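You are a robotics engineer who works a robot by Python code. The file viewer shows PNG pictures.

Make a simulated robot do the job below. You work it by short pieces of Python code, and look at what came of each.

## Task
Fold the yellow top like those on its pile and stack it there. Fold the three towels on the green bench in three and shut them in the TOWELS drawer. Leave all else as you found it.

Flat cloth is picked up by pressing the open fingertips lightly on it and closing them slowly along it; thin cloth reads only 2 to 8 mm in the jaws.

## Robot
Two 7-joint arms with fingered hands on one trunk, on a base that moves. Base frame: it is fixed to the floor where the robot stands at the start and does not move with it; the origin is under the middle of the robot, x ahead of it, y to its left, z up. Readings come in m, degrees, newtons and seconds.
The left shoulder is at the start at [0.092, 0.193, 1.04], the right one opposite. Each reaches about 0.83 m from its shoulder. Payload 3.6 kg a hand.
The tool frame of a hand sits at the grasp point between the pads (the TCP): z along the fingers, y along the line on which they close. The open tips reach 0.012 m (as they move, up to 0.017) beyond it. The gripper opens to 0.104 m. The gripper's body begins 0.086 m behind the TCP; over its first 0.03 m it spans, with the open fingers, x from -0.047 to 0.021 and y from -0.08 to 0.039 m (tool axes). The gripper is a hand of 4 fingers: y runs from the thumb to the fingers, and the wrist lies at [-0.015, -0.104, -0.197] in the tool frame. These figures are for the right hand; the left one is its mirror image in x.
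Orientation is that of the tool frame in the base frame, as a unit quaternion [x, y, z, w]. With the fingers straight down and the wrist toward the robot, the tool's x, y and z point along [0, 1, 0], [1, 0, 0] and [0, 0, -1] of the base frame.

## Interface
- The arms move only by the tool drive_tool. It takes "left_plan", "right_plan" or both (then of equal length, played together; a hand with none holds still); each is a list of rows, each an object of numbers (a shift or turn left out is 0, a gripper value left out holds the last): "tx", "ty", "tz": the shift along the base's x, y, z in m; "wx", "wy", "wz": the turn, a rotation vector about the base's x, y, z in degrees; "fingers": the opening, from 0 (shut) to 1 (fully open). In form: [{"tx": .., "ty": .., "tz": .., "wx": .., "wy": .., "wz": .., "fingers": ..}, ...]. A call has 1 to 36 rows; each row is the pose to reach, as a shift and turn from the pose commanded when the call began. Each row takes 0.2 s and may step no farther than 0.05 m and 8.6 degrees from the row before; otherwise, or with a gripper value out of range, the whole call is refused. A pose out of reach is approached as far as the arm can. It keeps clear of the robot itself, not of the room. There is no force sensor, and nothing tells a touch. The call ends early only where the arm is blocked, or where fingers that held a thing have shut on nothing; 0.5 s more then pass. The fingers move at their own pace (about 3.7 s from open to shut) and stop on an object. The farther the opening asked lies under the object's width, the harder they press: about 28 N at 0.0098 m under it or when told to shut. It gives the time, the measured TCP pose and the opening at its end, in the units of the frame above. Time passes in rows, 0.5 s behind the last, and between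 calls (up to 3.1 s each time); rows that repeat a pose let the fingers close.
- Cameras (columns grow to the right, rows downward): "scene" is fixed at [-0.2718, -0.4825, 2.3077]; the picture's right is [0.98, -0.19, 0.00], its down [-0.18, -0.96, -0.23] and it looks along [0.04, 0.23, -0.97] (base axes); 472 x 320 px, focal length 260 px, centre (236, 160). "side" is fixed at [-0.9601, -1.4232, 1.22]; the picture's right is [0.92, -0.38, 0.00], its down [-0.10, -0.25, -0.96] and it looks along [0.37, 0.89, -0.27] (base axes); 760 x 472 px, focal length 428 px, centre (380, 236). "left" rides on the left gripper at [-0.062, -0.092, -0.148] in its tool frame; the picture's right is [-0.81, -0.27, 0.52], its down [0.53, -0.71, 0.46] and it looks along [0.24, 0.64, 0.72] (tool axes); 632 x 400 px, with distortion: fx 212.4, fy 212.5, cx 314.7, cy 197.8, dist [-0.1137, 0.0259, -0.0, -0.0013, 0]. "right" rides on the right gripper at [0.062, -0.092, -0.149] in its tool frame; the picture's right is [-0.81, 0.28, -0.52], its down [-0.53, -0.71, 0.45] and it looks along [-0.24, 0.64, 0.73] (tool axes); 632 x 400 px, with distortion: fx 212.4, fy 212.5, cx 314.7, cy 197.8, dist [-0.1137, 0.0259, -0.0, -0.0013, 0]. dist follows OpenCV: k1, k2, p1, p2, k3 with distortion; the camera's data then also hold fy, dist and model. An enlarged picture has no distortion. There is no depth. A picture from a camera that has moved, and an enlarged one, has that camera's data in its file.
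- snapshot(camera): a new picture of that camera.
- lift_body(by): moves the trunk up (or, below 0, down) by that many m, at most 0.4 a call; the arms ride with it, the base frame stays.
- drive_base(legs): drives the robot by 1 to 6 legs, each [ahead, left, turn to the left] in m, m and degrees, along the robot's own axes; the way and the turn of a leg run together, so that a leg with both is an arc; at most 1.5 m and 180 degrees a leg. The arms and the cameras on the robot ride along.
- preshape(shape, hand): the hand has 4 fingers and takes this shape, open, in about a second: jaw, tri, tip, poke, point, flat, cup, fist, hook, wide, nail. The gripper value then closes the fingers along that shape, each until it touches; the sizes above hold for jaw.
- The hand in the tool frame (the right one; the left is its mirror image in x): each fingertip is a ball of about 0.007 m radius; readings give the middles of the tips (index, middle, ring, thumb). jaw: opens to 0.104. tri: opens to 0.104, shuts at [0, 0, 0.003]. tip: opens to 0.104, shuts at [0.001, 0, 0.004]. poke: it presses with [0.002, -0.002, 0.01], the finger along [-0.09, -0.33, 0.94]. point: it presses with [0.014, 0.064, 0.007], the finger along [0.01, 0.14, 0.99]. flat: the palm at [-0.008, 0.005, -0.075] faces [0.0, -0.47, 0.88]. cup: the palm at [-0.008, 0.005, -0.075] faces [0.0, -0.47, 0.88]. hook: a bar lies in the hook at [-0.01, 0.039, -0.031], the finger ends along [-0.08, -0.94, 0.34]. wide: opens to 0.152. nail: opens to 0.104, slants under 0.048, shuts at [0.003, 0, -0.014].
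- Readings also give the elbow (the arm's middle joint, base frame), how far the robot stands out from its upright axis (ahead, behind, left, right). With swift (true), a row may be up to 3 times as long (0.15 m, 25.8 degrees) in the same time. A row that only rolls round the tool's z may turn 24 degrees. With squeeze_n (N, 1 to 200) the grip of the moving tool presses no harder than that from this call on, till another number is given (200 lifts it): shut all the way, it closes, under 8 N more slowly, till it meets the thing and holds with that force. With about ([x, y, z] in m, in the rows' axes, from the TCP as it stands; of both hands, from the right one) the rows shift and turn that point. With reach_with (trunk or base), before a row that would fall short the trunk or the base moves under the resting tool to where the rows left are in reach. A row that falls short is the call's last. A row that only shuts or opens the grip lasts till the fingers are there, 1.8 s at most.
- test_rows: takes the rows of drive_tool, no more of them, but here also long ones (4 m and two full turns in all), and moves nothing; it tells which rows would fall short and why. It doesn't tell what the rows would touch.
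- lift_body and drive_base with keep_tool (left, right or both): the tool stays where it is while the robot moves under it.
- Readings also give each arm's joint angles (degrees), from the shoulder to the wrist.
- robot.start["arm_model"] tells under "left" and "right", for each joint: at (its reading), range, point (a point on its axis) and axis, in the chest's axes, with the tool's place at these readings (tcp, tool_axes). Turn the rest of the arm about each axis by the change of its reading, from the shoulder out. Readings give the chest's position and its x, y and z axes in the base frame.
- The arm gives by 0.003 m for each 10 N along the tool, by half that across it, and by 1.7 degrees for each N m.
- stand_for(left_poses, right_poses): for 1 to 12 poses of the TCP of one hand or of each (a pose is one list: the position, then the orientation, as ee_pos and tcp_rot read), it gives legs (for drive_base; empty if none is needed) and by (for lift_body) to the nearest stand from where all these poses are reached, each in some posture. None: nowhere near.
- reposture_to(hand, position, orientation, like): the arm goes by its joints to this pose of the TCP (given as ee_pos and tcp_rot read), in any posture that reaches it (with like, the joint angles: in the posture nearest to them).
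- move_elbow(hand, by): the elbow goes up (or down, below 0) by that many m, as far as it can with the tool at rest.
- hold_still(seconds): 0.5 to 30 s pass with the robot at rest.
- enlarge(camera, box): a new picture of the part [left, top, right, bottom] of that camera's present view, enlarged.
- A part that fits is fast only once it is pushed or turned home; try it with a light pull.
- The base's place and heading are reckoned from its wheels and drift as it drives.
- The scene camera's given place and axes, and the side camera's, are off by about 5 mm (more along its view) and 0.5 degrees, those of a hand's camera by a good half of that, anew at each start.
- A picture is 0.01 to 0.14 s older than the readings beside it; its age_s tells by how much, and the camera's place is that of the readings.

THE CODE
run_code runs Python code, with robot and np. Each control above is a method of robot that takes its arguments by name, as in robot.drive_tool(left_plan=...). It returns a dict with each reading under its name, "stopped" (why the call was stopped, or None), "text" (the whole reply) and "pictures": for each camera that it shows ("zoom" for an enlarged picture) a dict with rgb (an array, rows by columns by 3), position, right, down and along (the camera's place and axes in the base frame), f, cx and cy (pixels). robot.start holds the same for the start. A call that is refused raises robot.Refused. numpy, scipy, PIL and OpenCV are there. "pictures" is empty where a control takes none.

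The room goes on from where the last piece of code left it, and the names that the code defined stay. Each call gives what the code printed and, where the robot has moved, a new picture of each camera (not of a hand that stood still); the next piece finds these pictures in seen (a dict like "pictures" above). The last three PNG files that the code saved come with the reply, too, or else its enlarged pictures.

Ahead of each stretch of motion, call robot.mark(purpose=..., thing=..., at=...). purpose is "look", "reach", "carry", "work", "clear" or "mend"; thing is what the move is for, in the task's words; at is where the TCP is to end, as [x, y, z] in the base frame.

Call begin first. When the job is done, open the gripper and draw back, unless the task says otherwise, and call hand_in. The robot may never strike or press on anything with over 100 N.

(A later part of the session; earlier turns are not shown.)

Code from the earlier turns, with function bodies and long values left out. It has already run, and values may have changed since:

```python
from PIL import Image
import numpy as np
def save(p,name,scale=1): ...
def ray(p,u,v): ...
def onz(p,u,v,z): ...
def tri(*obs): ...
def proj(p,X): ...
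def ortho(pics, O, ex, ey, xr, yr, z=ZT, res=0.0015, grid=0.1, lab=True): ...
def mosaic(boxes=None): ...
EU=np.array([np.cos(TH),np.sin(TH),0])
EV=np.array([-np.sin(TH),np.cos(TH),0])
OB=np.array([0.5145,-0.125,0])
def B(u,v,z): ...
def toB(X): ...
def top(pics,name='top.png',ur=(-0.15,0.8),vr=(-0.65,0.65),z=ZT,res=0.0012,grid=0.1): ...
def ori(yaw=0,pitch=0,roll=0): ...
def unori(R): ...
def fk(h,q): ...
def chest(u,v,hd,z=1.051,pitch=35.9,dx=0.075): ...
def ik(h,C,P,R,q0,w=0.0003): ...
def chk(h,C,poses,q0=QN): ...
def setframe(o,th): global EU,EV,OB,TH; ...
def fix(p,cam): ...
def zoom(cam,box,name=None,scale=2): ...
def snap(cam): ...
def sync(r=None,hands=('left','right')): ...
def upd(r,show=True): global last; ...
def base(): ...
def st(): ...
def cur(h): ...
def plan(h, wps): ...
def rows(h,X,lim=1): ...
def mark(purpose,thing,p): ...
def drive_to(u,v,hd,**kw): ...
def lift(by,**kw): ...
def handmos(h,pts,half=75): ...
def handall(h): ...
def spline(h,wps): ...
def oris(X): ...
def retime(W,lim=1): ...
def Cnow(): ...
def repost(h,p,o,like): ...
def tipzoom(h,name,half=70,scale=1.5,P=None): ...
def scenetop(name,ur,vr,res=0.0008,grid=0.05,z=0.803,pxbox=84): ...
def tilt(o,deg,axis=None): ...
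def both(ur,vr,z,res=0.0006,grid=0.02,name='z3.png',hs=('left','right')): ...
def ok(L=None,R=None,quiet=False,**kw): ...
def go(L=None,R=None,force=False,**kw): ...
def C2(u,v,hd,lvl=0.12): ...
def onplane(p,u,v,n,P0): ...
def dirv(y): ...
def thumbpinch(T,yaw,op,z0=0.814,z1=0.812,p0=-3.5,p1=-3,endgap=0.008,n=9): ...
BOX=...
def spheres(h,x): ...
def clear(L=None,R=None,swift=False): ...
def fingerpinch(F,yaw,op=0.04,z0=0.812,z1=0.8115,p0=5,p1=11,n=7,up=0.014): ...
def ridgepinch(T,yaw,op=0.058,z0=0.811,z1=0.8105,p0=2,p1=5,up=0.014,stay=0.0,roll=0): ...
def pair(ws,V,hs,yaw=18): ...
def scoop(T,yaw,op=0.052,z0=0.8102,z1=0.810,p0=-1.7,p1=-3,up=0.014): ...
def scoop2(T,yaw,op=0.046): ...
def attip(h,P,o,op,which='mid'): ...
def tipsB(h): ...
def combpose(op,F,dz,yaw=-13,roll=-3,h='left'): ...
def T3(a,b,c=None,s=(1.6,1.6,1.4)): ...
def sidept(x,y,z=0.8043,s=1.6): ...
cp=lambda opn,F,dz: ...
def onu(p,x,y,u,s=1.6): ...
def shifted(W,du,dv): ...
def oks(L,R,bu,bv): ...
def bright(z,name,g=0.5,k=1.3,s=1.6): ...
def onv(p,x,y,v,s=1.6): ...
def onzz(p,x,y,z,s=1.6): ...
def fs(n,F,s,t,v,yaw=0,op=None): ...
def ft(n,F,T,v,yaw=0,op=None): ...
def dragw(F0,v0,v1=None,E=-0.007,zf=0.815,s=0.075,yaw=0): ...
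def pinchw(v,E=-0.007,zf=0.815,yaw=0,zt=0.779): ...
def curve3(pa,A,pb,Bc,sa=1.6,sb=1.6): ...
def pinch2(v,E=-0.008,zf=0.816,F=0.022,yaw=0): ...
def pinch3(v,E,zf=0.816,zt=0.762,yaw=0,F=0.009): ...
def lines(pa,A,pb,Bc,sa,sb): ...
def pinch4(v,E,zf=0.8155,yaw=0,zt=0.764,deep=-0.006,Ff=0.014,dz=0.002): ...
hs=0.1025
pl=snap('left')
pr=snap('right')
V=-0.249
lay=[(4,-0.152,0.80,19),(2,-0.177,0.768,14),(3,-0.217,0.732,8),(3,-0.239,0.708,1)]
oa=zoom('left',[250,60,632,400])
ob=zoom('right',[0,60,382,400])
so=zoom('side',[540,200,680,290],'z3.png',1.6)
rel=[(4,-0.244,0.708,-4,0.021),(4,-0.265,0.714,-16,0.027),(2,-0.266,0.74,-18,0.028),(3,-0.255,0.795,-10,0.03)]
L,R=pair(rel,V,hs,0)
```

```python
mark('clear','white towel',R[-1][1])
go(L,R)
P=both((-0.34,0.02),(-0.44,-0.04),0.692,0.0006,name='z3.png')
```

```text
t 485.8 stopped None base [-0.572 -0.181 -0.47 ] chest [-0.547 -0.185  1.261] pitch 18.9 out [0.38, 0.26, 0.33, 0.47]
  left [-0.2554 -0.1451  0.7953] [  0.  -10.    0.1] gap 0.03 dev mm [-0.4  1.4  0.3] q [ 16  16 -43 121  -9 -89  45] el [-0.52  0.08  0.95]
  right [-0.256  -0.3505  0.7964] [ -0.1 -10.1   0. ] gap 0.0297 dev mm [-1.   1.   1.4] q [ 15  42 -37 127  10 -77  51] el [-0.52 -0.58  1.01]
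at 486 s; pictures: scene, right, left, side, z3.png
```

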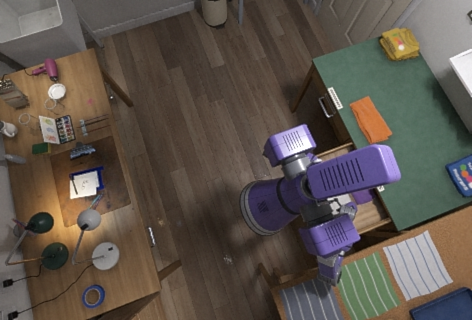

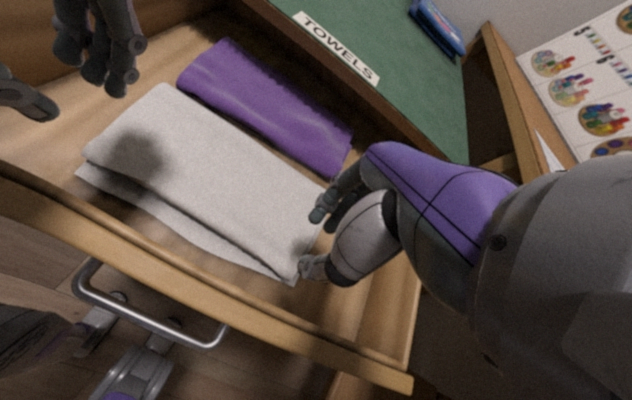

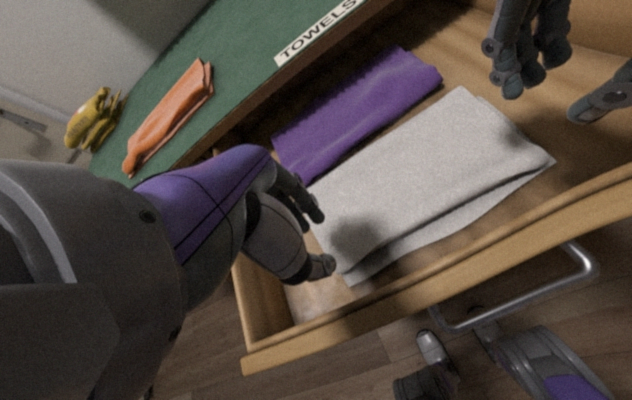

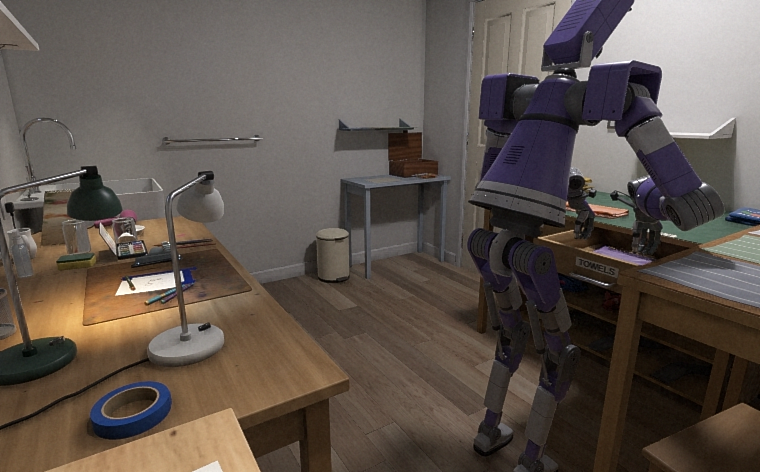

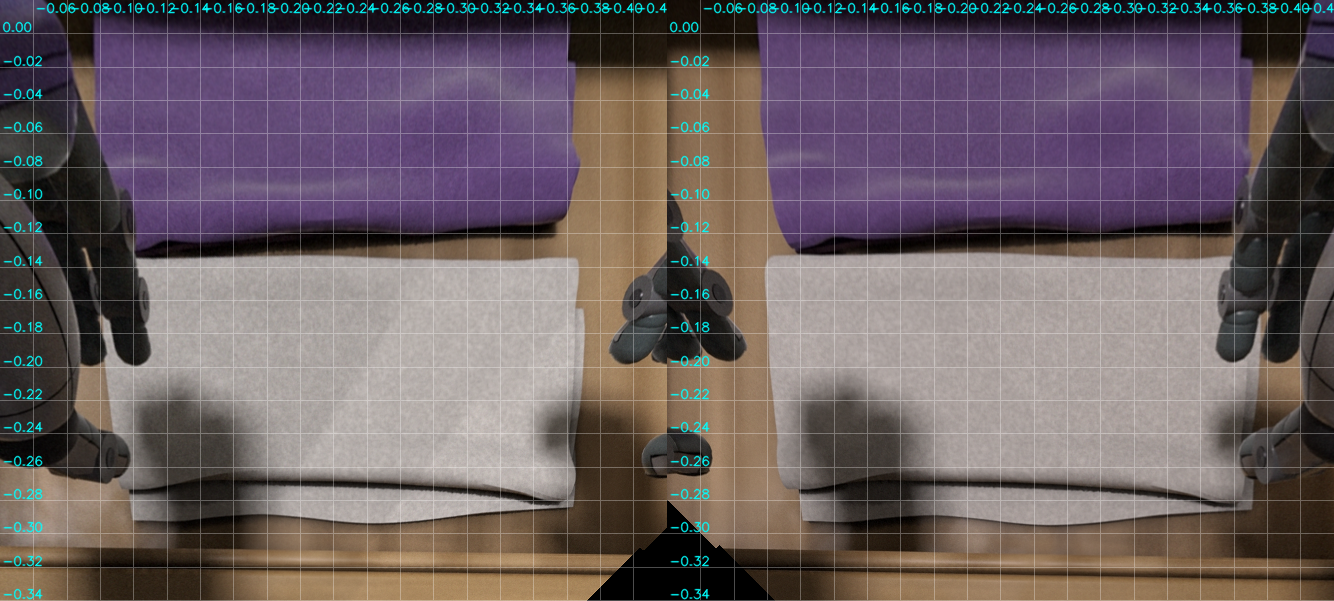

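```python
L,R=pair([(3,-0.21,0.85,-2,0.04),(3,-0.11,0.885,6,0.052)],V,hs,0)
mark('reach','orange towel',(0.09,-0.035,0.815))
go(L,R)
drive_to(-0.56,0.19,0)
P=both((-0.06,0.30),(-0.12,0.28),0.812,0.0006,name='z3.png')
oa=zoom('left',[290,60,560,270]);bright(oa,'z1.png',0.9,1.1,1.6)
ob=zoom('right',[80,40,340,240]);bright(ob,'z2.png',0.9,1.1,1.6)
```

```text
t 487.5 stopped None base [-0.572 -0.181 -0.47 ] chest [-0.548 -0.185  1.261] pitch 18.9 out [0.53, 0.26, 0.31, 0.44]
  left [-0.1101 -0.1457  0.8858] [-0.   5.8  0.1] gap 0.05 dev mm [-0.1  0.8  0.8] q [ 34  12 -38 115  -8 -86  40] el [-0.43  0.06  0.96]
  right [-0.1107 -0.3514  0.8859] [-0.1  5.8 -0.3] gap 0.05 dev mm [-0.7  0.1  0.9] q [ 33  37 -34 121  10 -76  45] el [-0.44 -0.55  1.01]
t 491.3 stopped None base [-0.563  0.187 -0.27 ] chest [-0.534  0.189  1.261] pitch 19.0 out [0.53, 0.26, 0.31, 0.44]
  left [-0.0975  0.2295  0.8852] [0.2 5.8 0.1] gap 0.0502 dev mm [0. 0. 0.] q [ 34  12 -38 115  -9 -86  40] el [-0.41  0.43  0.96]
  right [-0.0969  0.0241  0.8858] [ 0.2  5.8 -0.3] gap 0.05 dev mm [0. 0. 0.] q [ 33  37 -34 121  10 -76  45] el [-0.43 -0.18  1.01]
at 491 s; pictures: scene, right, left, side, z3.png, z1.png, z2.png
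```

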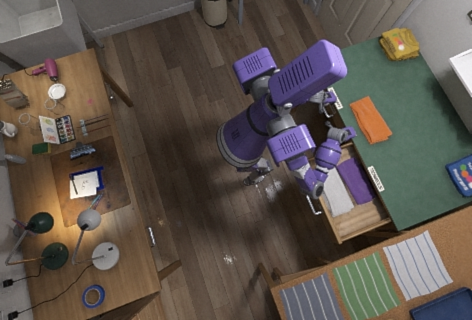

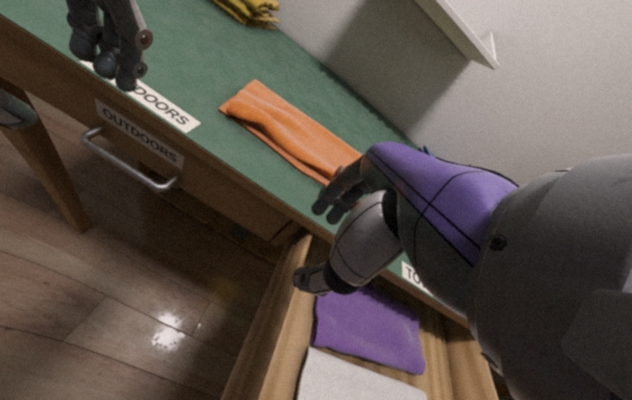

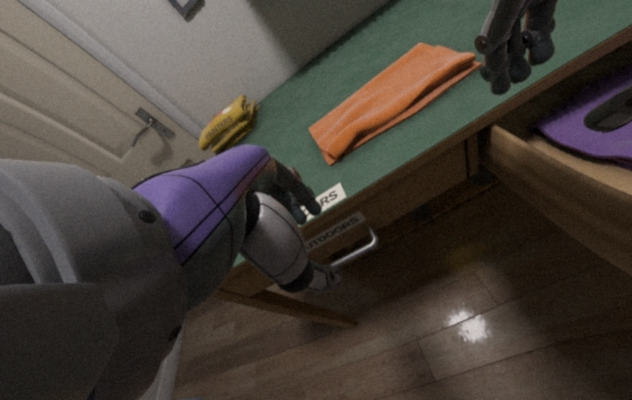

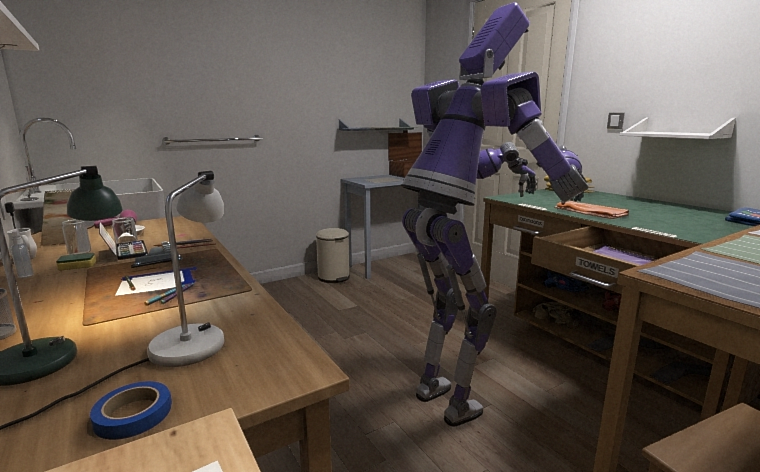

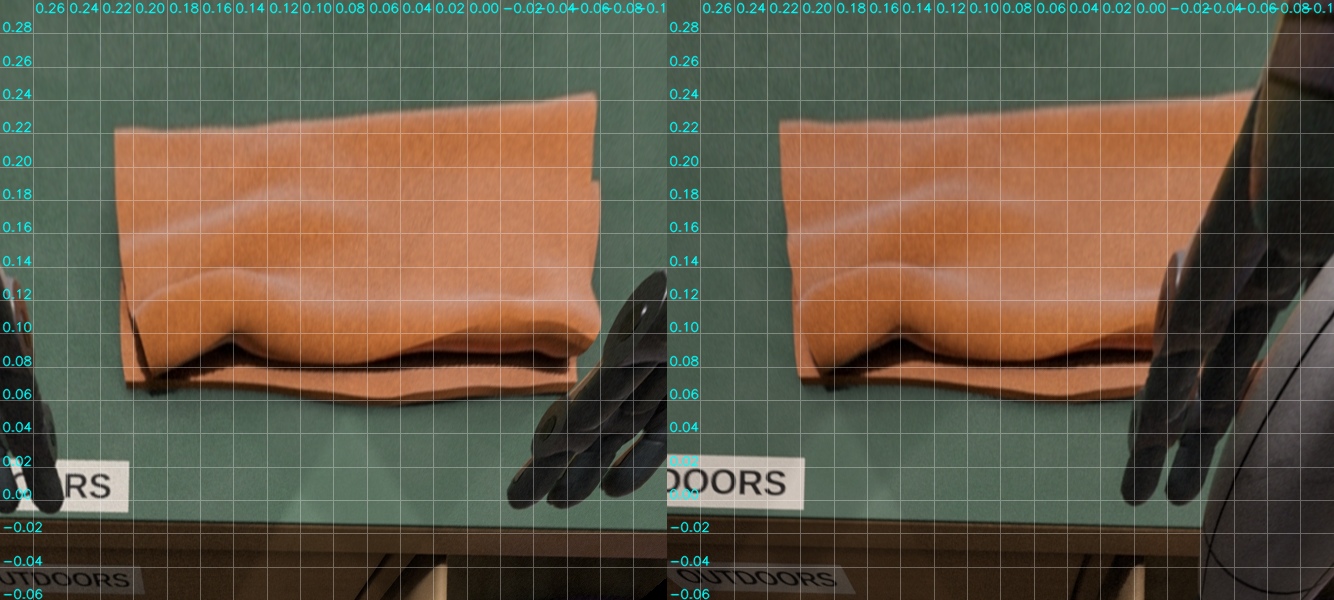

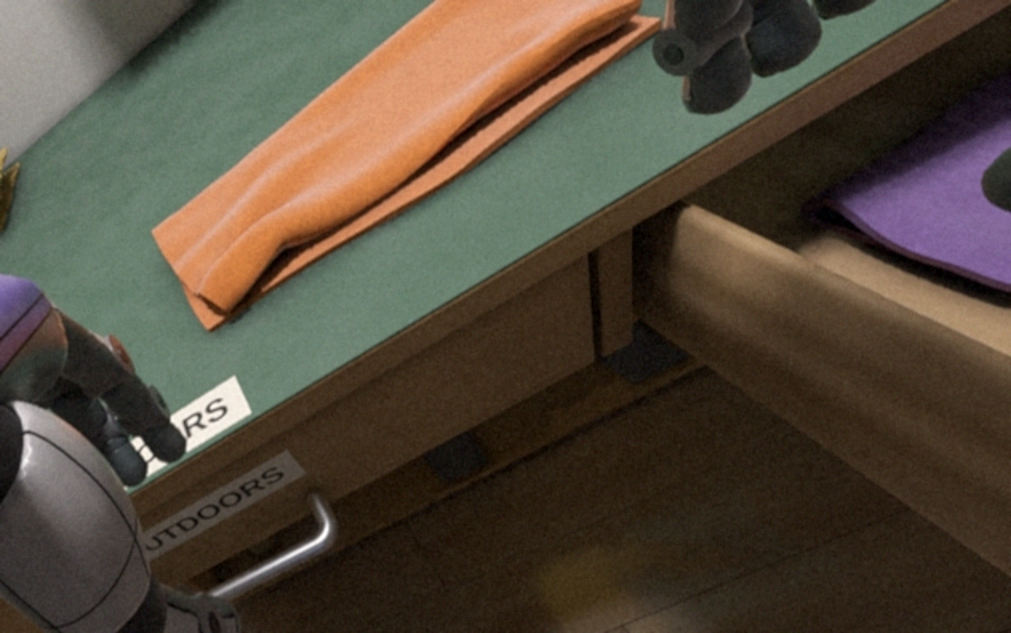

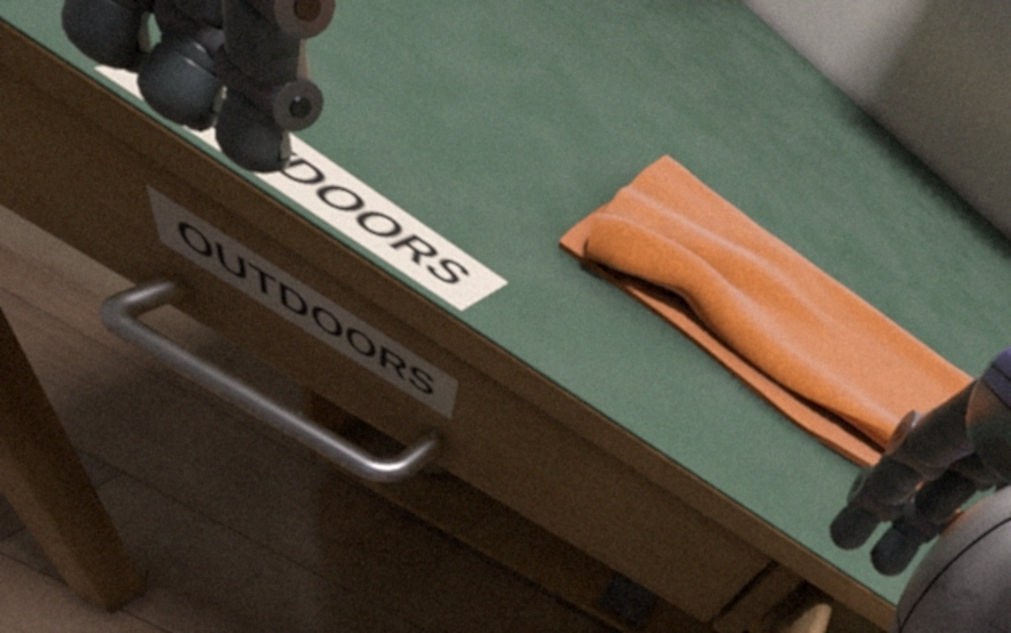

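```python
vl,vr=0.171,-0.031
L=[fs(6,(0.122,0.868),0.075,4,vl)];R=[fs(6,(0.120,0.868),0.075,4,vr)]
go(L,R)
P=both((-0.04,0.26),(-0.11,0.25),0.801,0.0005,name='z3.png')
Image.fromarray(np.hstack([ortho(P[h],OB,EU,EV,(0.02,0.26),(-0.11,0.25),0.822,0.0005,0.02)[0] for h in ('left','right')])).save('z2.png')
```

```text
t 493.7 stopped None base [-0.563  0.187 -0.27 ] chest [-0.535  0.188  1.262] pitch 18.9 out [0.71, 0.26, 0.26, 0.39]
  left [0.0851 0.1695 0.869 ] [-0.2  4.2 -0. ] gap 0.0591 dev mm [ 0.3 -1.5 -0.4] q [ 67  -2 -45  57   4 -62  44] el [-0.27  0.35  1.06]
  right [ 0.0825 -0.0313  0.8698] [0.1 4.2 0.2] gap 0.0594 dev mm [-0.3 -0.3  0.4] q [ 59  26 -35  72  25 -57  24] el [-0.31 -0.13  1.05]
at 494 s; pictures: scene, right, left, side, z3.png, z2.png
```

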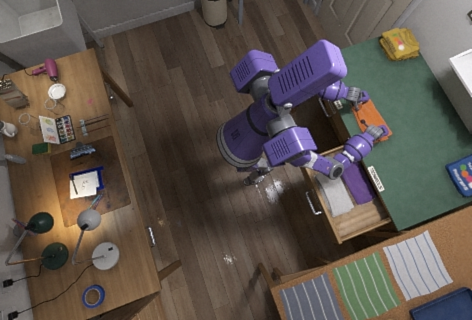

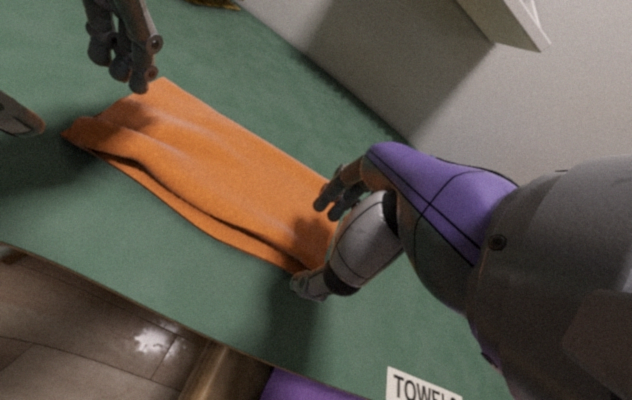

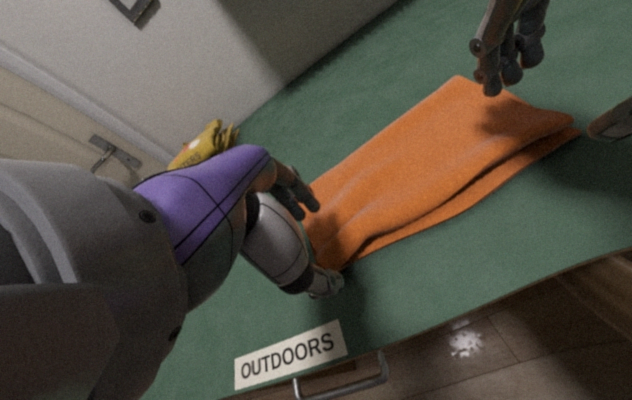

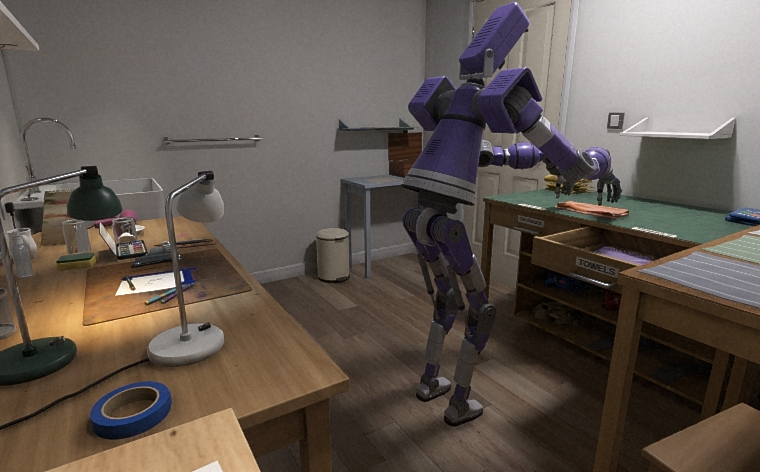

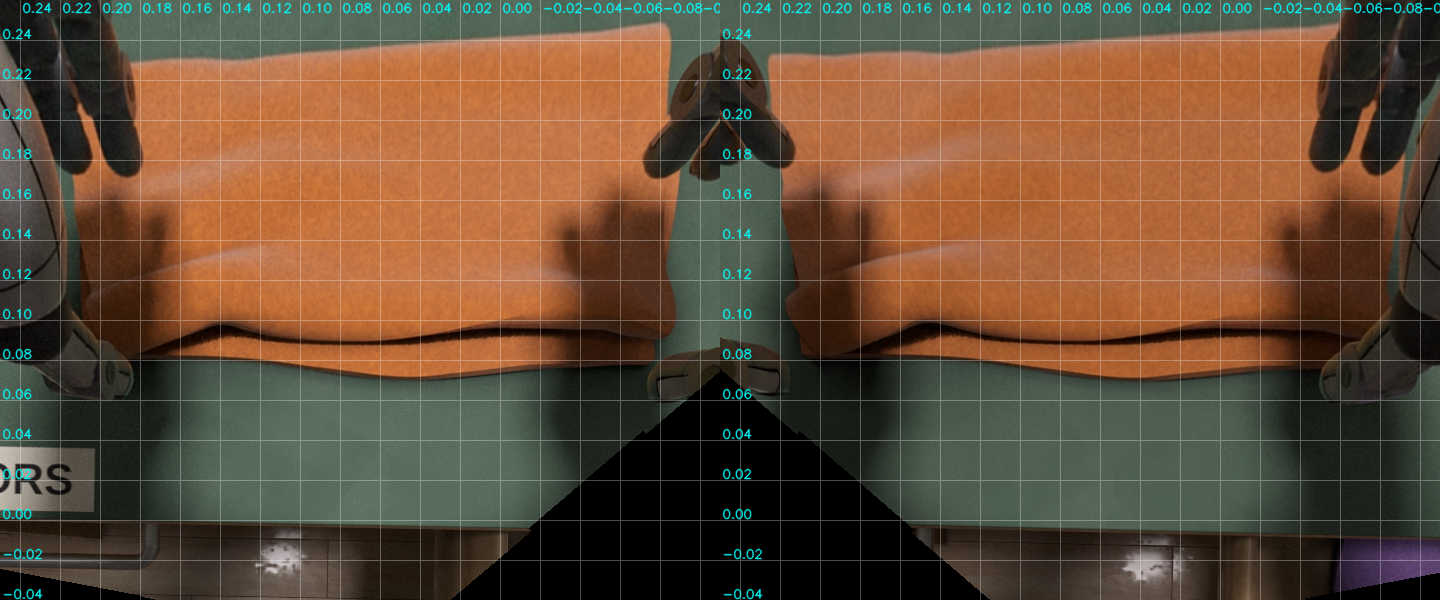

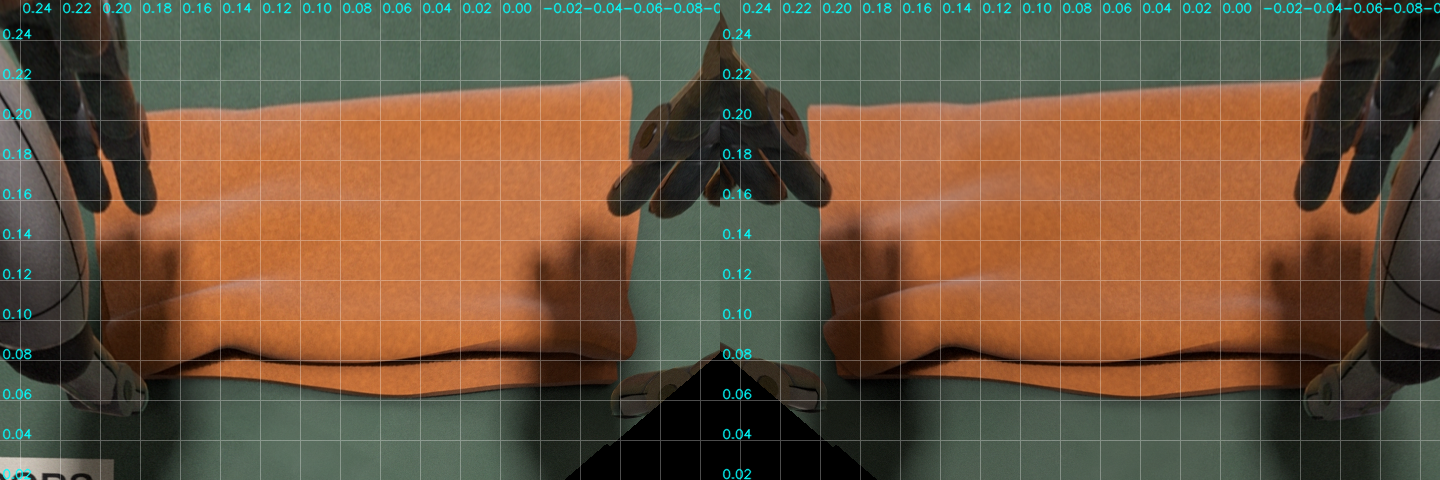

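```python
BOX['dfront']=((-0.336,-0.309),(-0.532,-0.008),(0.665,0.772))
EL,ER=0.001,-0.003;vl2,vr2=vl+0.15,vr+0.15
L=dragw(0.127,vl,vl2,E=EL,zf=0.8165);R=dragw(0.122,vr,vr2,E=ER,zf=0.815)
L[1]=(7,)+L[1][1:];R[1]=(7,)+R[1][1:]
L[-1]=fs(6,(EL+0.009,0.8165),0.075,35,vl2);R[-1]=fs(6,(ER+0.009,0.815),0.075,35,vr2)
good=ok(L+pinch4(vl2,EL,0.8175),R+pinch4(vr2,ER,0.816));clear(L+pinch4(vl2,EL),R+pinch4(vr2,ER))
if good:
    mark('reach','orange towel',R[-1][1])
    go(L,R)
    oa=zoom('left',[290,60,632,320]);bright(oa,'z1.png',0.7,1.2,1.6)
    ob=zoom('right',[10,60,350,320]);bright(ob,'z2.png',0.7,1.2,1.6)
    so=zoom('side',[490,180,590,240]);bright(so,'z3.png',0.7,1.2,1.4)
    for h in('left','right'): print(h,np.round(tipsB(h),4))
```

```text
37 rows: every row is in reach
clearance {('left', 'bench'): (0.023, 22), ('right', 'bench'): (0.026, 22), 'hands': (0.024, 0)}
t 497.5 stopped None base [-0.563  0.187 -0.27 ] chest [-0.534  0.188  1.261] pitch 19.0 out [0.58, 0.26, 0.4, 0.32]
  left [-0.0228  0.32    0.7989] [ 0.1 35.1 -0.1] gap 0.0597 dev mm [-0.2 -1.   0.3] q [ 31  29 -48  91 -47 -42  87] el [-0.44  0.51  0.98]
  right [-0.0264  0.1188  0.7983] [ 0.3 35.2 -0.1] gap 0.0597 dev mm [ 0.2 -0.2  1.2] q [ 25  13 -38  88 -52 -37  73] el [-0.46 -0.06  0.95]
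left [[ 0.0094  0.3141  0.8171]
 [ 0.0095  0.3315  0.8164]
 [ 0.0085  0.3462  0.8189]
 [-0.0519  0.3194  0.775 ]]
right [[ 0.0055  0.1246  0.8164]
 [ 0.0062  0.1085  0.8161]
 [ 0.0049  0.091   0.8199]
 [-0.0556  0.1186  0.7743]]
at 498 s; pictures: scene, right, left, side, z1.png, z2.png, z3.png
```

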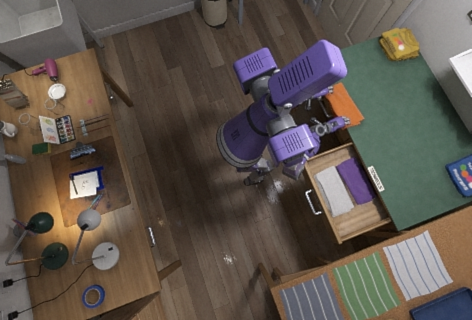

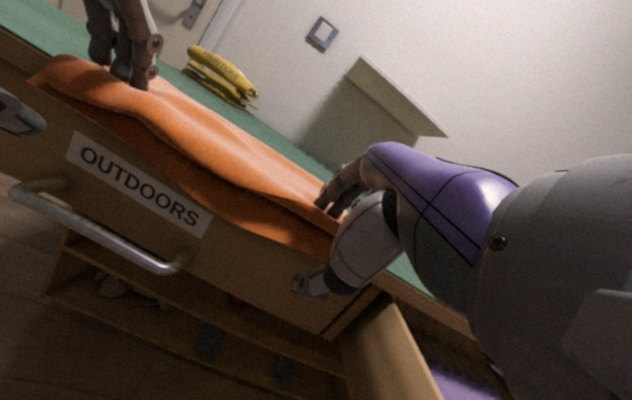

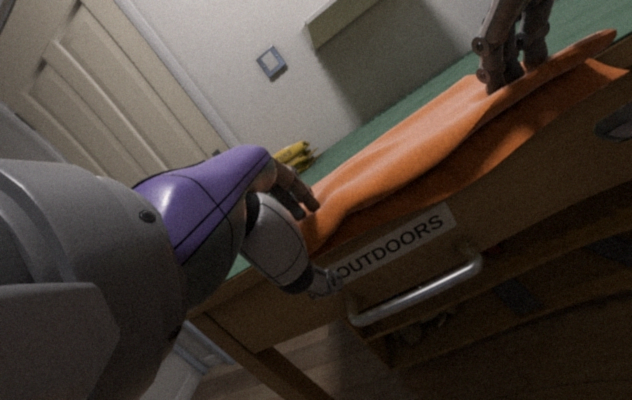

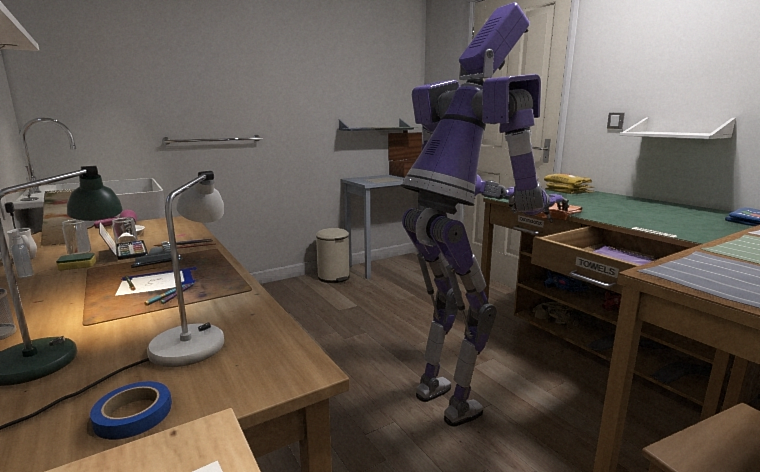

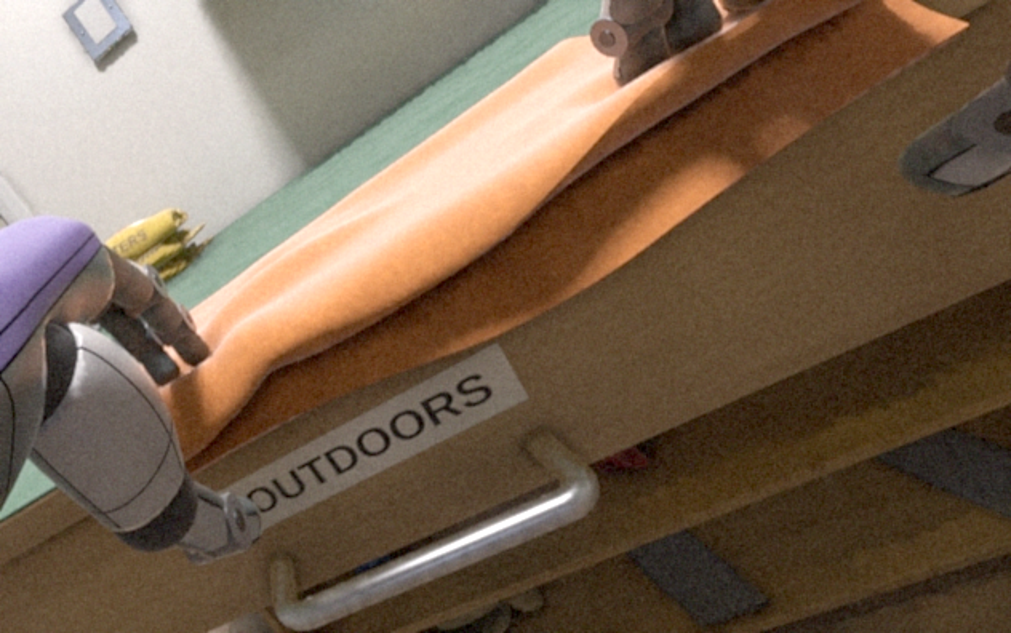

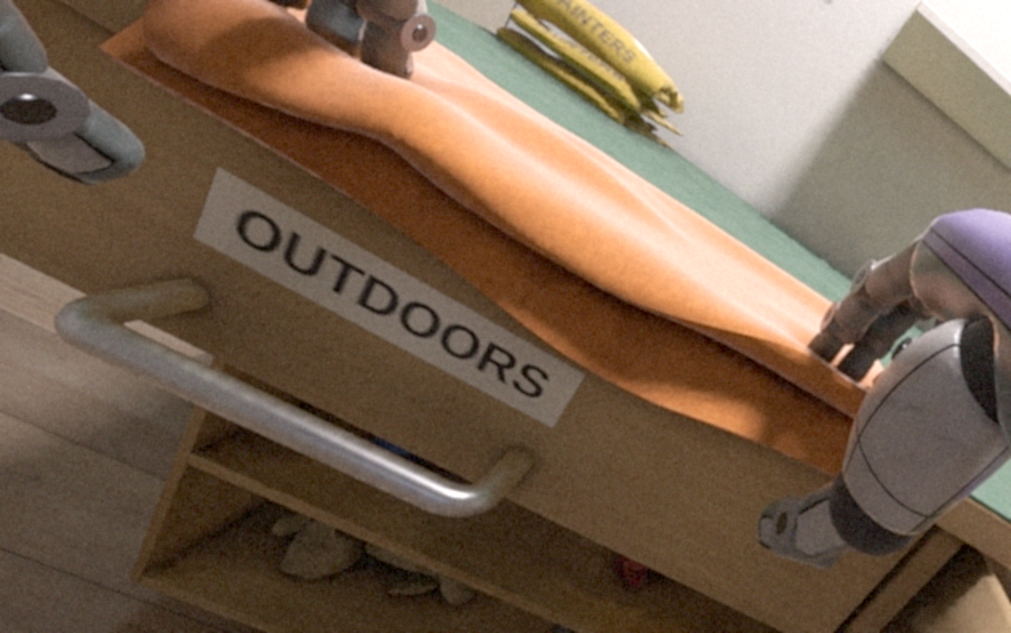

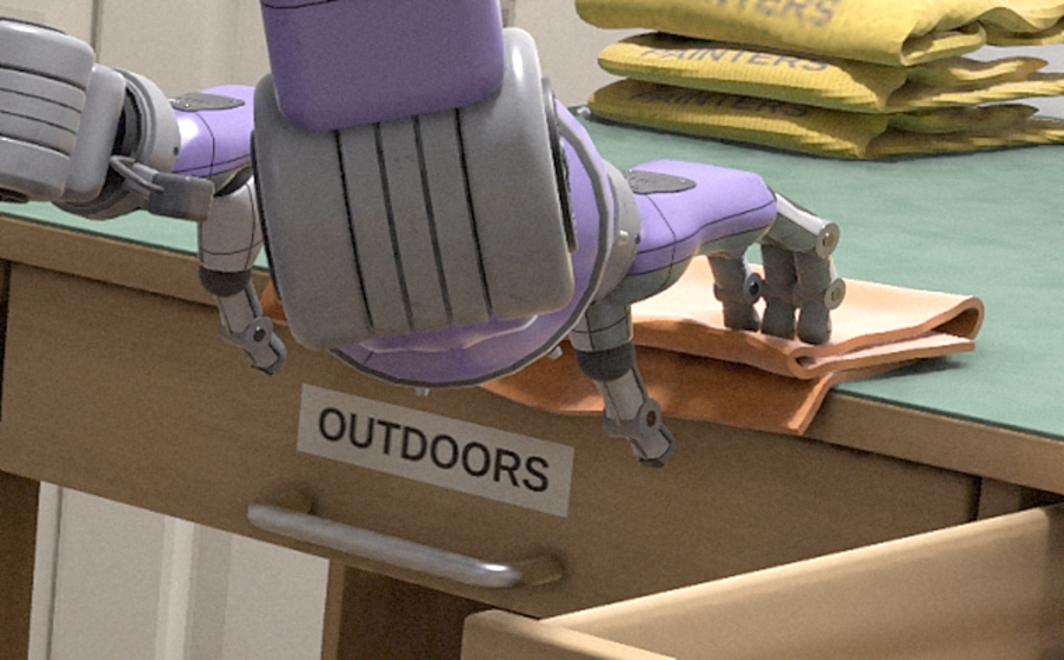

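```python
X,e=tri((oa,968/1.6,25/1.6),(so,800/1.4,433/1.4));c=toB(X);print('right corner',c.round(4),e)
lines(ob,[(750,440),(830,472)],so,[(480,385),(560,412),(620,412),(720,424),(800,433)],1.6,1.4)
lines(oa,[(200,470),(260,435)],ob,[(100,48),(200,108),(300,165),(400,232)],1.6,1.6)
if c[2]>0.775:
    L=pinch4(vl2,EL,0.817);R=pinch4(vr2,ER,0.816)
    go(L,R,squeeze_n=20)
    oa=zoom('left',[270,60,632,320]);bright(oa,'z1.png',0.7,1.2,1.6)
    ob=zoom('right',[0,40,370,320]);bright(ob,'z2.png',0.7,1.2,1.6)
    so=zoom('side',[490,180,590,240]);bright(so,'z3.png',0.7,1.2,1.4)
    for h in('left','right'): print(h,np.round(tipsB(h),4))
```

```text
right corner [-0.0236  0.0763  0.7835] [0.0007, 0.0007]
(750, 440) [-0.024   0.1329  0.7773] [0.0, 0.0] 679
(830, 472) [-0.0192  0.0943  0.7802] [0.0, 0.0] 767
(200, 470) [-0.0606  0.3162  0.8017] [0.0001, 0.0001] 100
(260, 435) [-0.048   0.2974  0.7951] [0.0, 0.0] 246
t 503.0 stopped None base [-0.563  0.187 -0.27 ] chest [-0.535  0.188  1.261] pitch 19.0 out [0.58, 0.26, 0.38, 0.32]
  left [-0.0027  0.3205  0.8248] [-0.  47.1 -0.2] gap 0.0092 dev mm [-0.1 -0.5  0.2] q [ 28  25 -42  86 -72 -37 103] el [-0.45  0.49  0.97]
  right [-0.0072  0.1189  0.8232] [-0.2 47.3  0.4] gap 0.0108 dev mm [-0.6 -0.1 -0.4] q [ 26  12 -39  83 -78 -35  97] el [-0.46 -0.05  0.95]
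left [[ 0.0102  0.3156  0.8315]
 [ 0.0081  0.3317  0.8313]
 [ 0.0023  0.3473  0.8303]
 [-0.0054  0.3178  0.822 ]]
right [[ 0.0059  0.124   0.8317]
 [ 0.0043  0.1088  0.8293]
 [-0.0007  0.0927  0.8279]
 [-0.0102  0.1203  0.821 ]]
at 503 s; pictures: scene, right, left, side, z1.png, z2.png, z3.png
```

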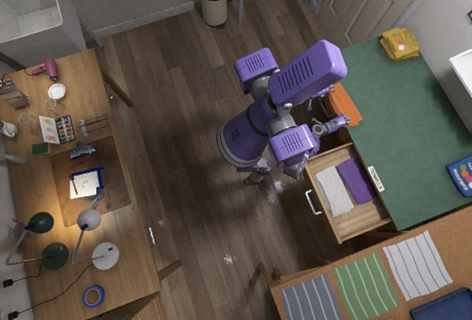

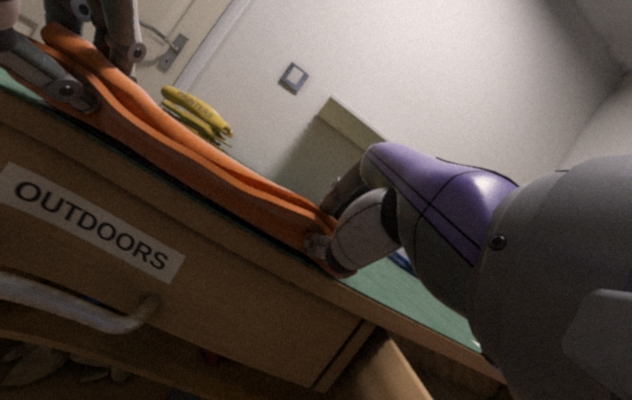

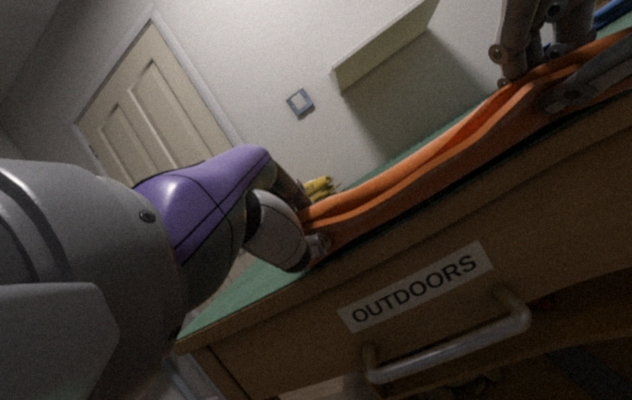

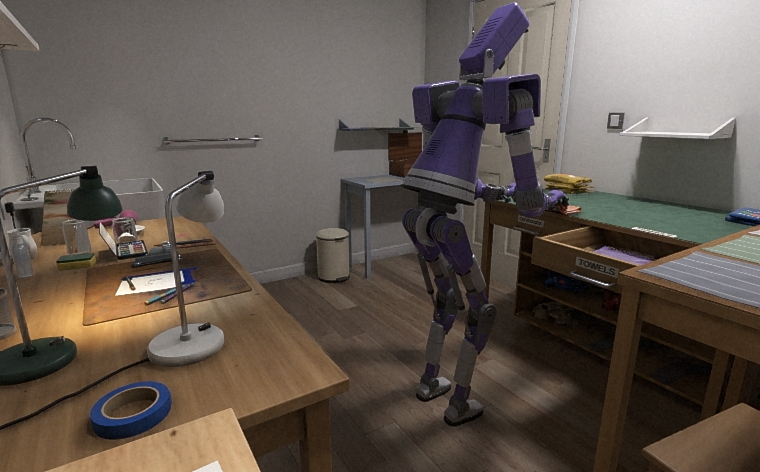

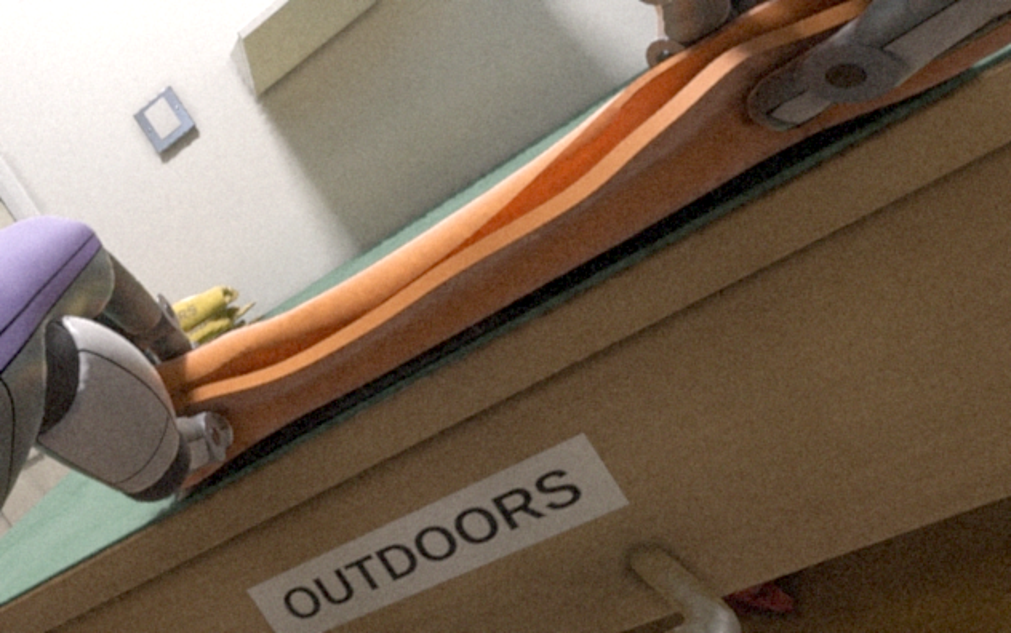

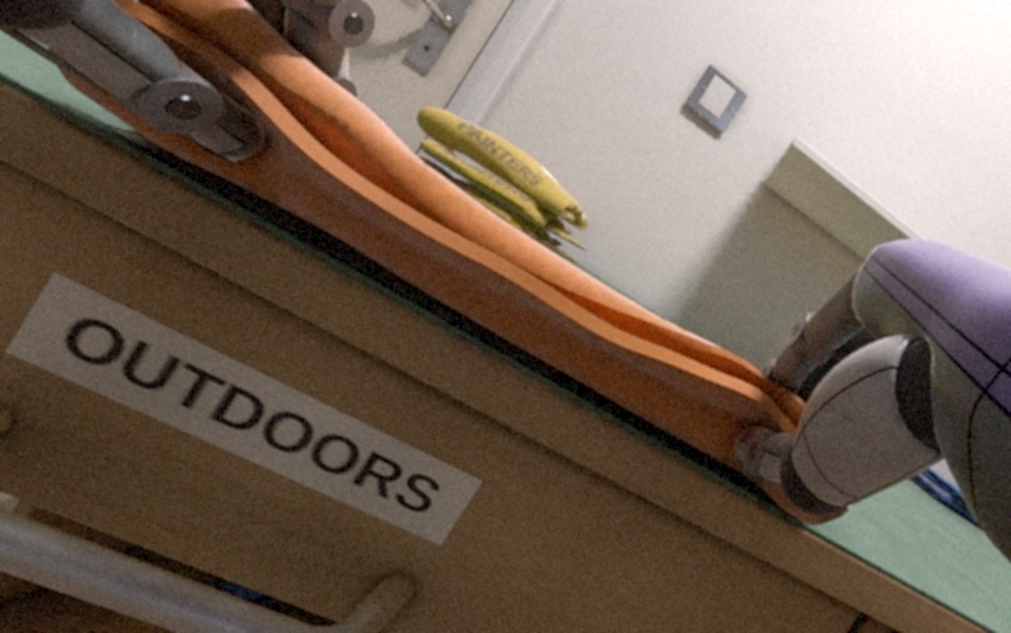

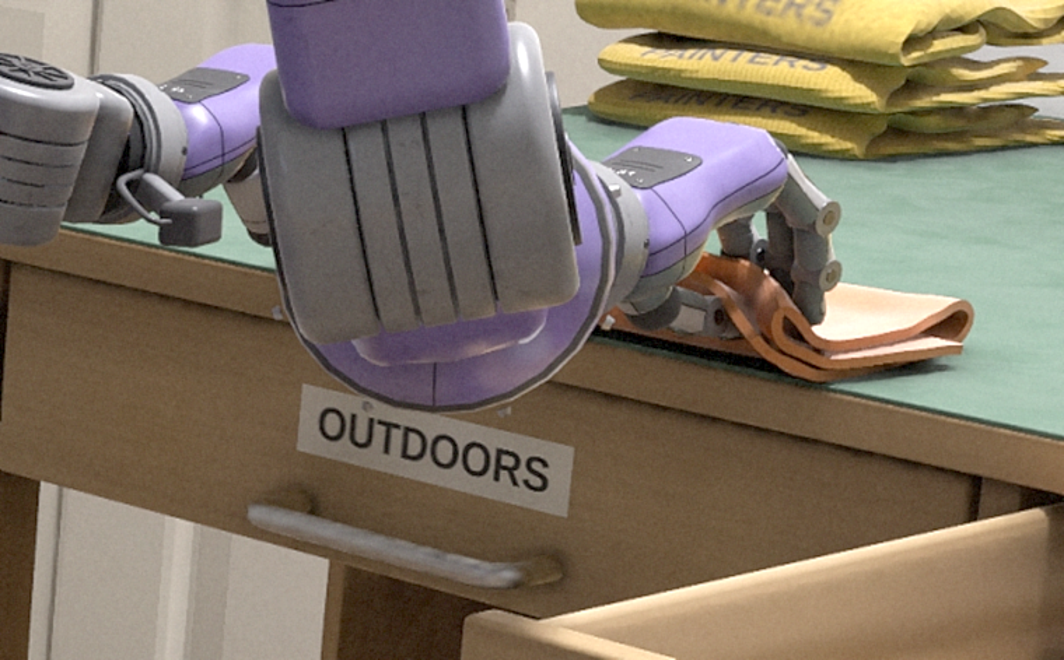

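```python
hs=0.1025
def pv(ws,hs):
    L=[];R=[]
    for w in ws:
        l,r=pair([(w[0],w[1],w[3],w[4])+tuple(w[5:])],w[2],hs,0);L+=l;R+=r
    return L,R
L,R=pv([(3,-0.014,0.22,0.872,42),(3,-0.055,0.205,0.918,34),(5,-0.125,0.125,0.918,26)],hs)
ok(L,R);clear(L,R)
mark('carry','orange towel',(-0.24,-0.35,0.73))
go(L,R)
so=zoom('side',[450,160,590,250]);bright(so,'z3.png',0.7,1.2,1.4)
oa=zoom('left',[270,60,632,380]);bright(oa,'z1.png',0.7,1.2,1.6)
ob=zoom('right',[0,40,370,380]);bright(ob,'z2.png',0.7,1.2,1.6)
```

```text
11 rows: every row is in reach
clearance {'hands': (0.025, 0)}
t 505.9 stopped None base [-0.563  0.187 -0.27 ] chest [-0.534  0.189  1.26 ] pitch 19.0 out [0.47, 0.26, 0.36, 0.46]
  left [-0.1253  0.2274  0.918 ] [ 0.2 25.8 -0. ] gap 0.0065 dev mm [-0.3 -0.1  0. ] q [ 29  23 -52 126 -30 -78  57] el [-0.45  0.48  0.96]
  right [-0.1255  0.0232  0.9181] [ 0.1 25.8  0. ] gap 0.0067 dev mm [-0.5  0.7  0.1] q [ 15  40 -30 133 -16 -62  54] el [-0.51 -0.19  1.  ]
at 506 s; pictures: scene, right, left, side, z3.png, z1.png, z2.png
```

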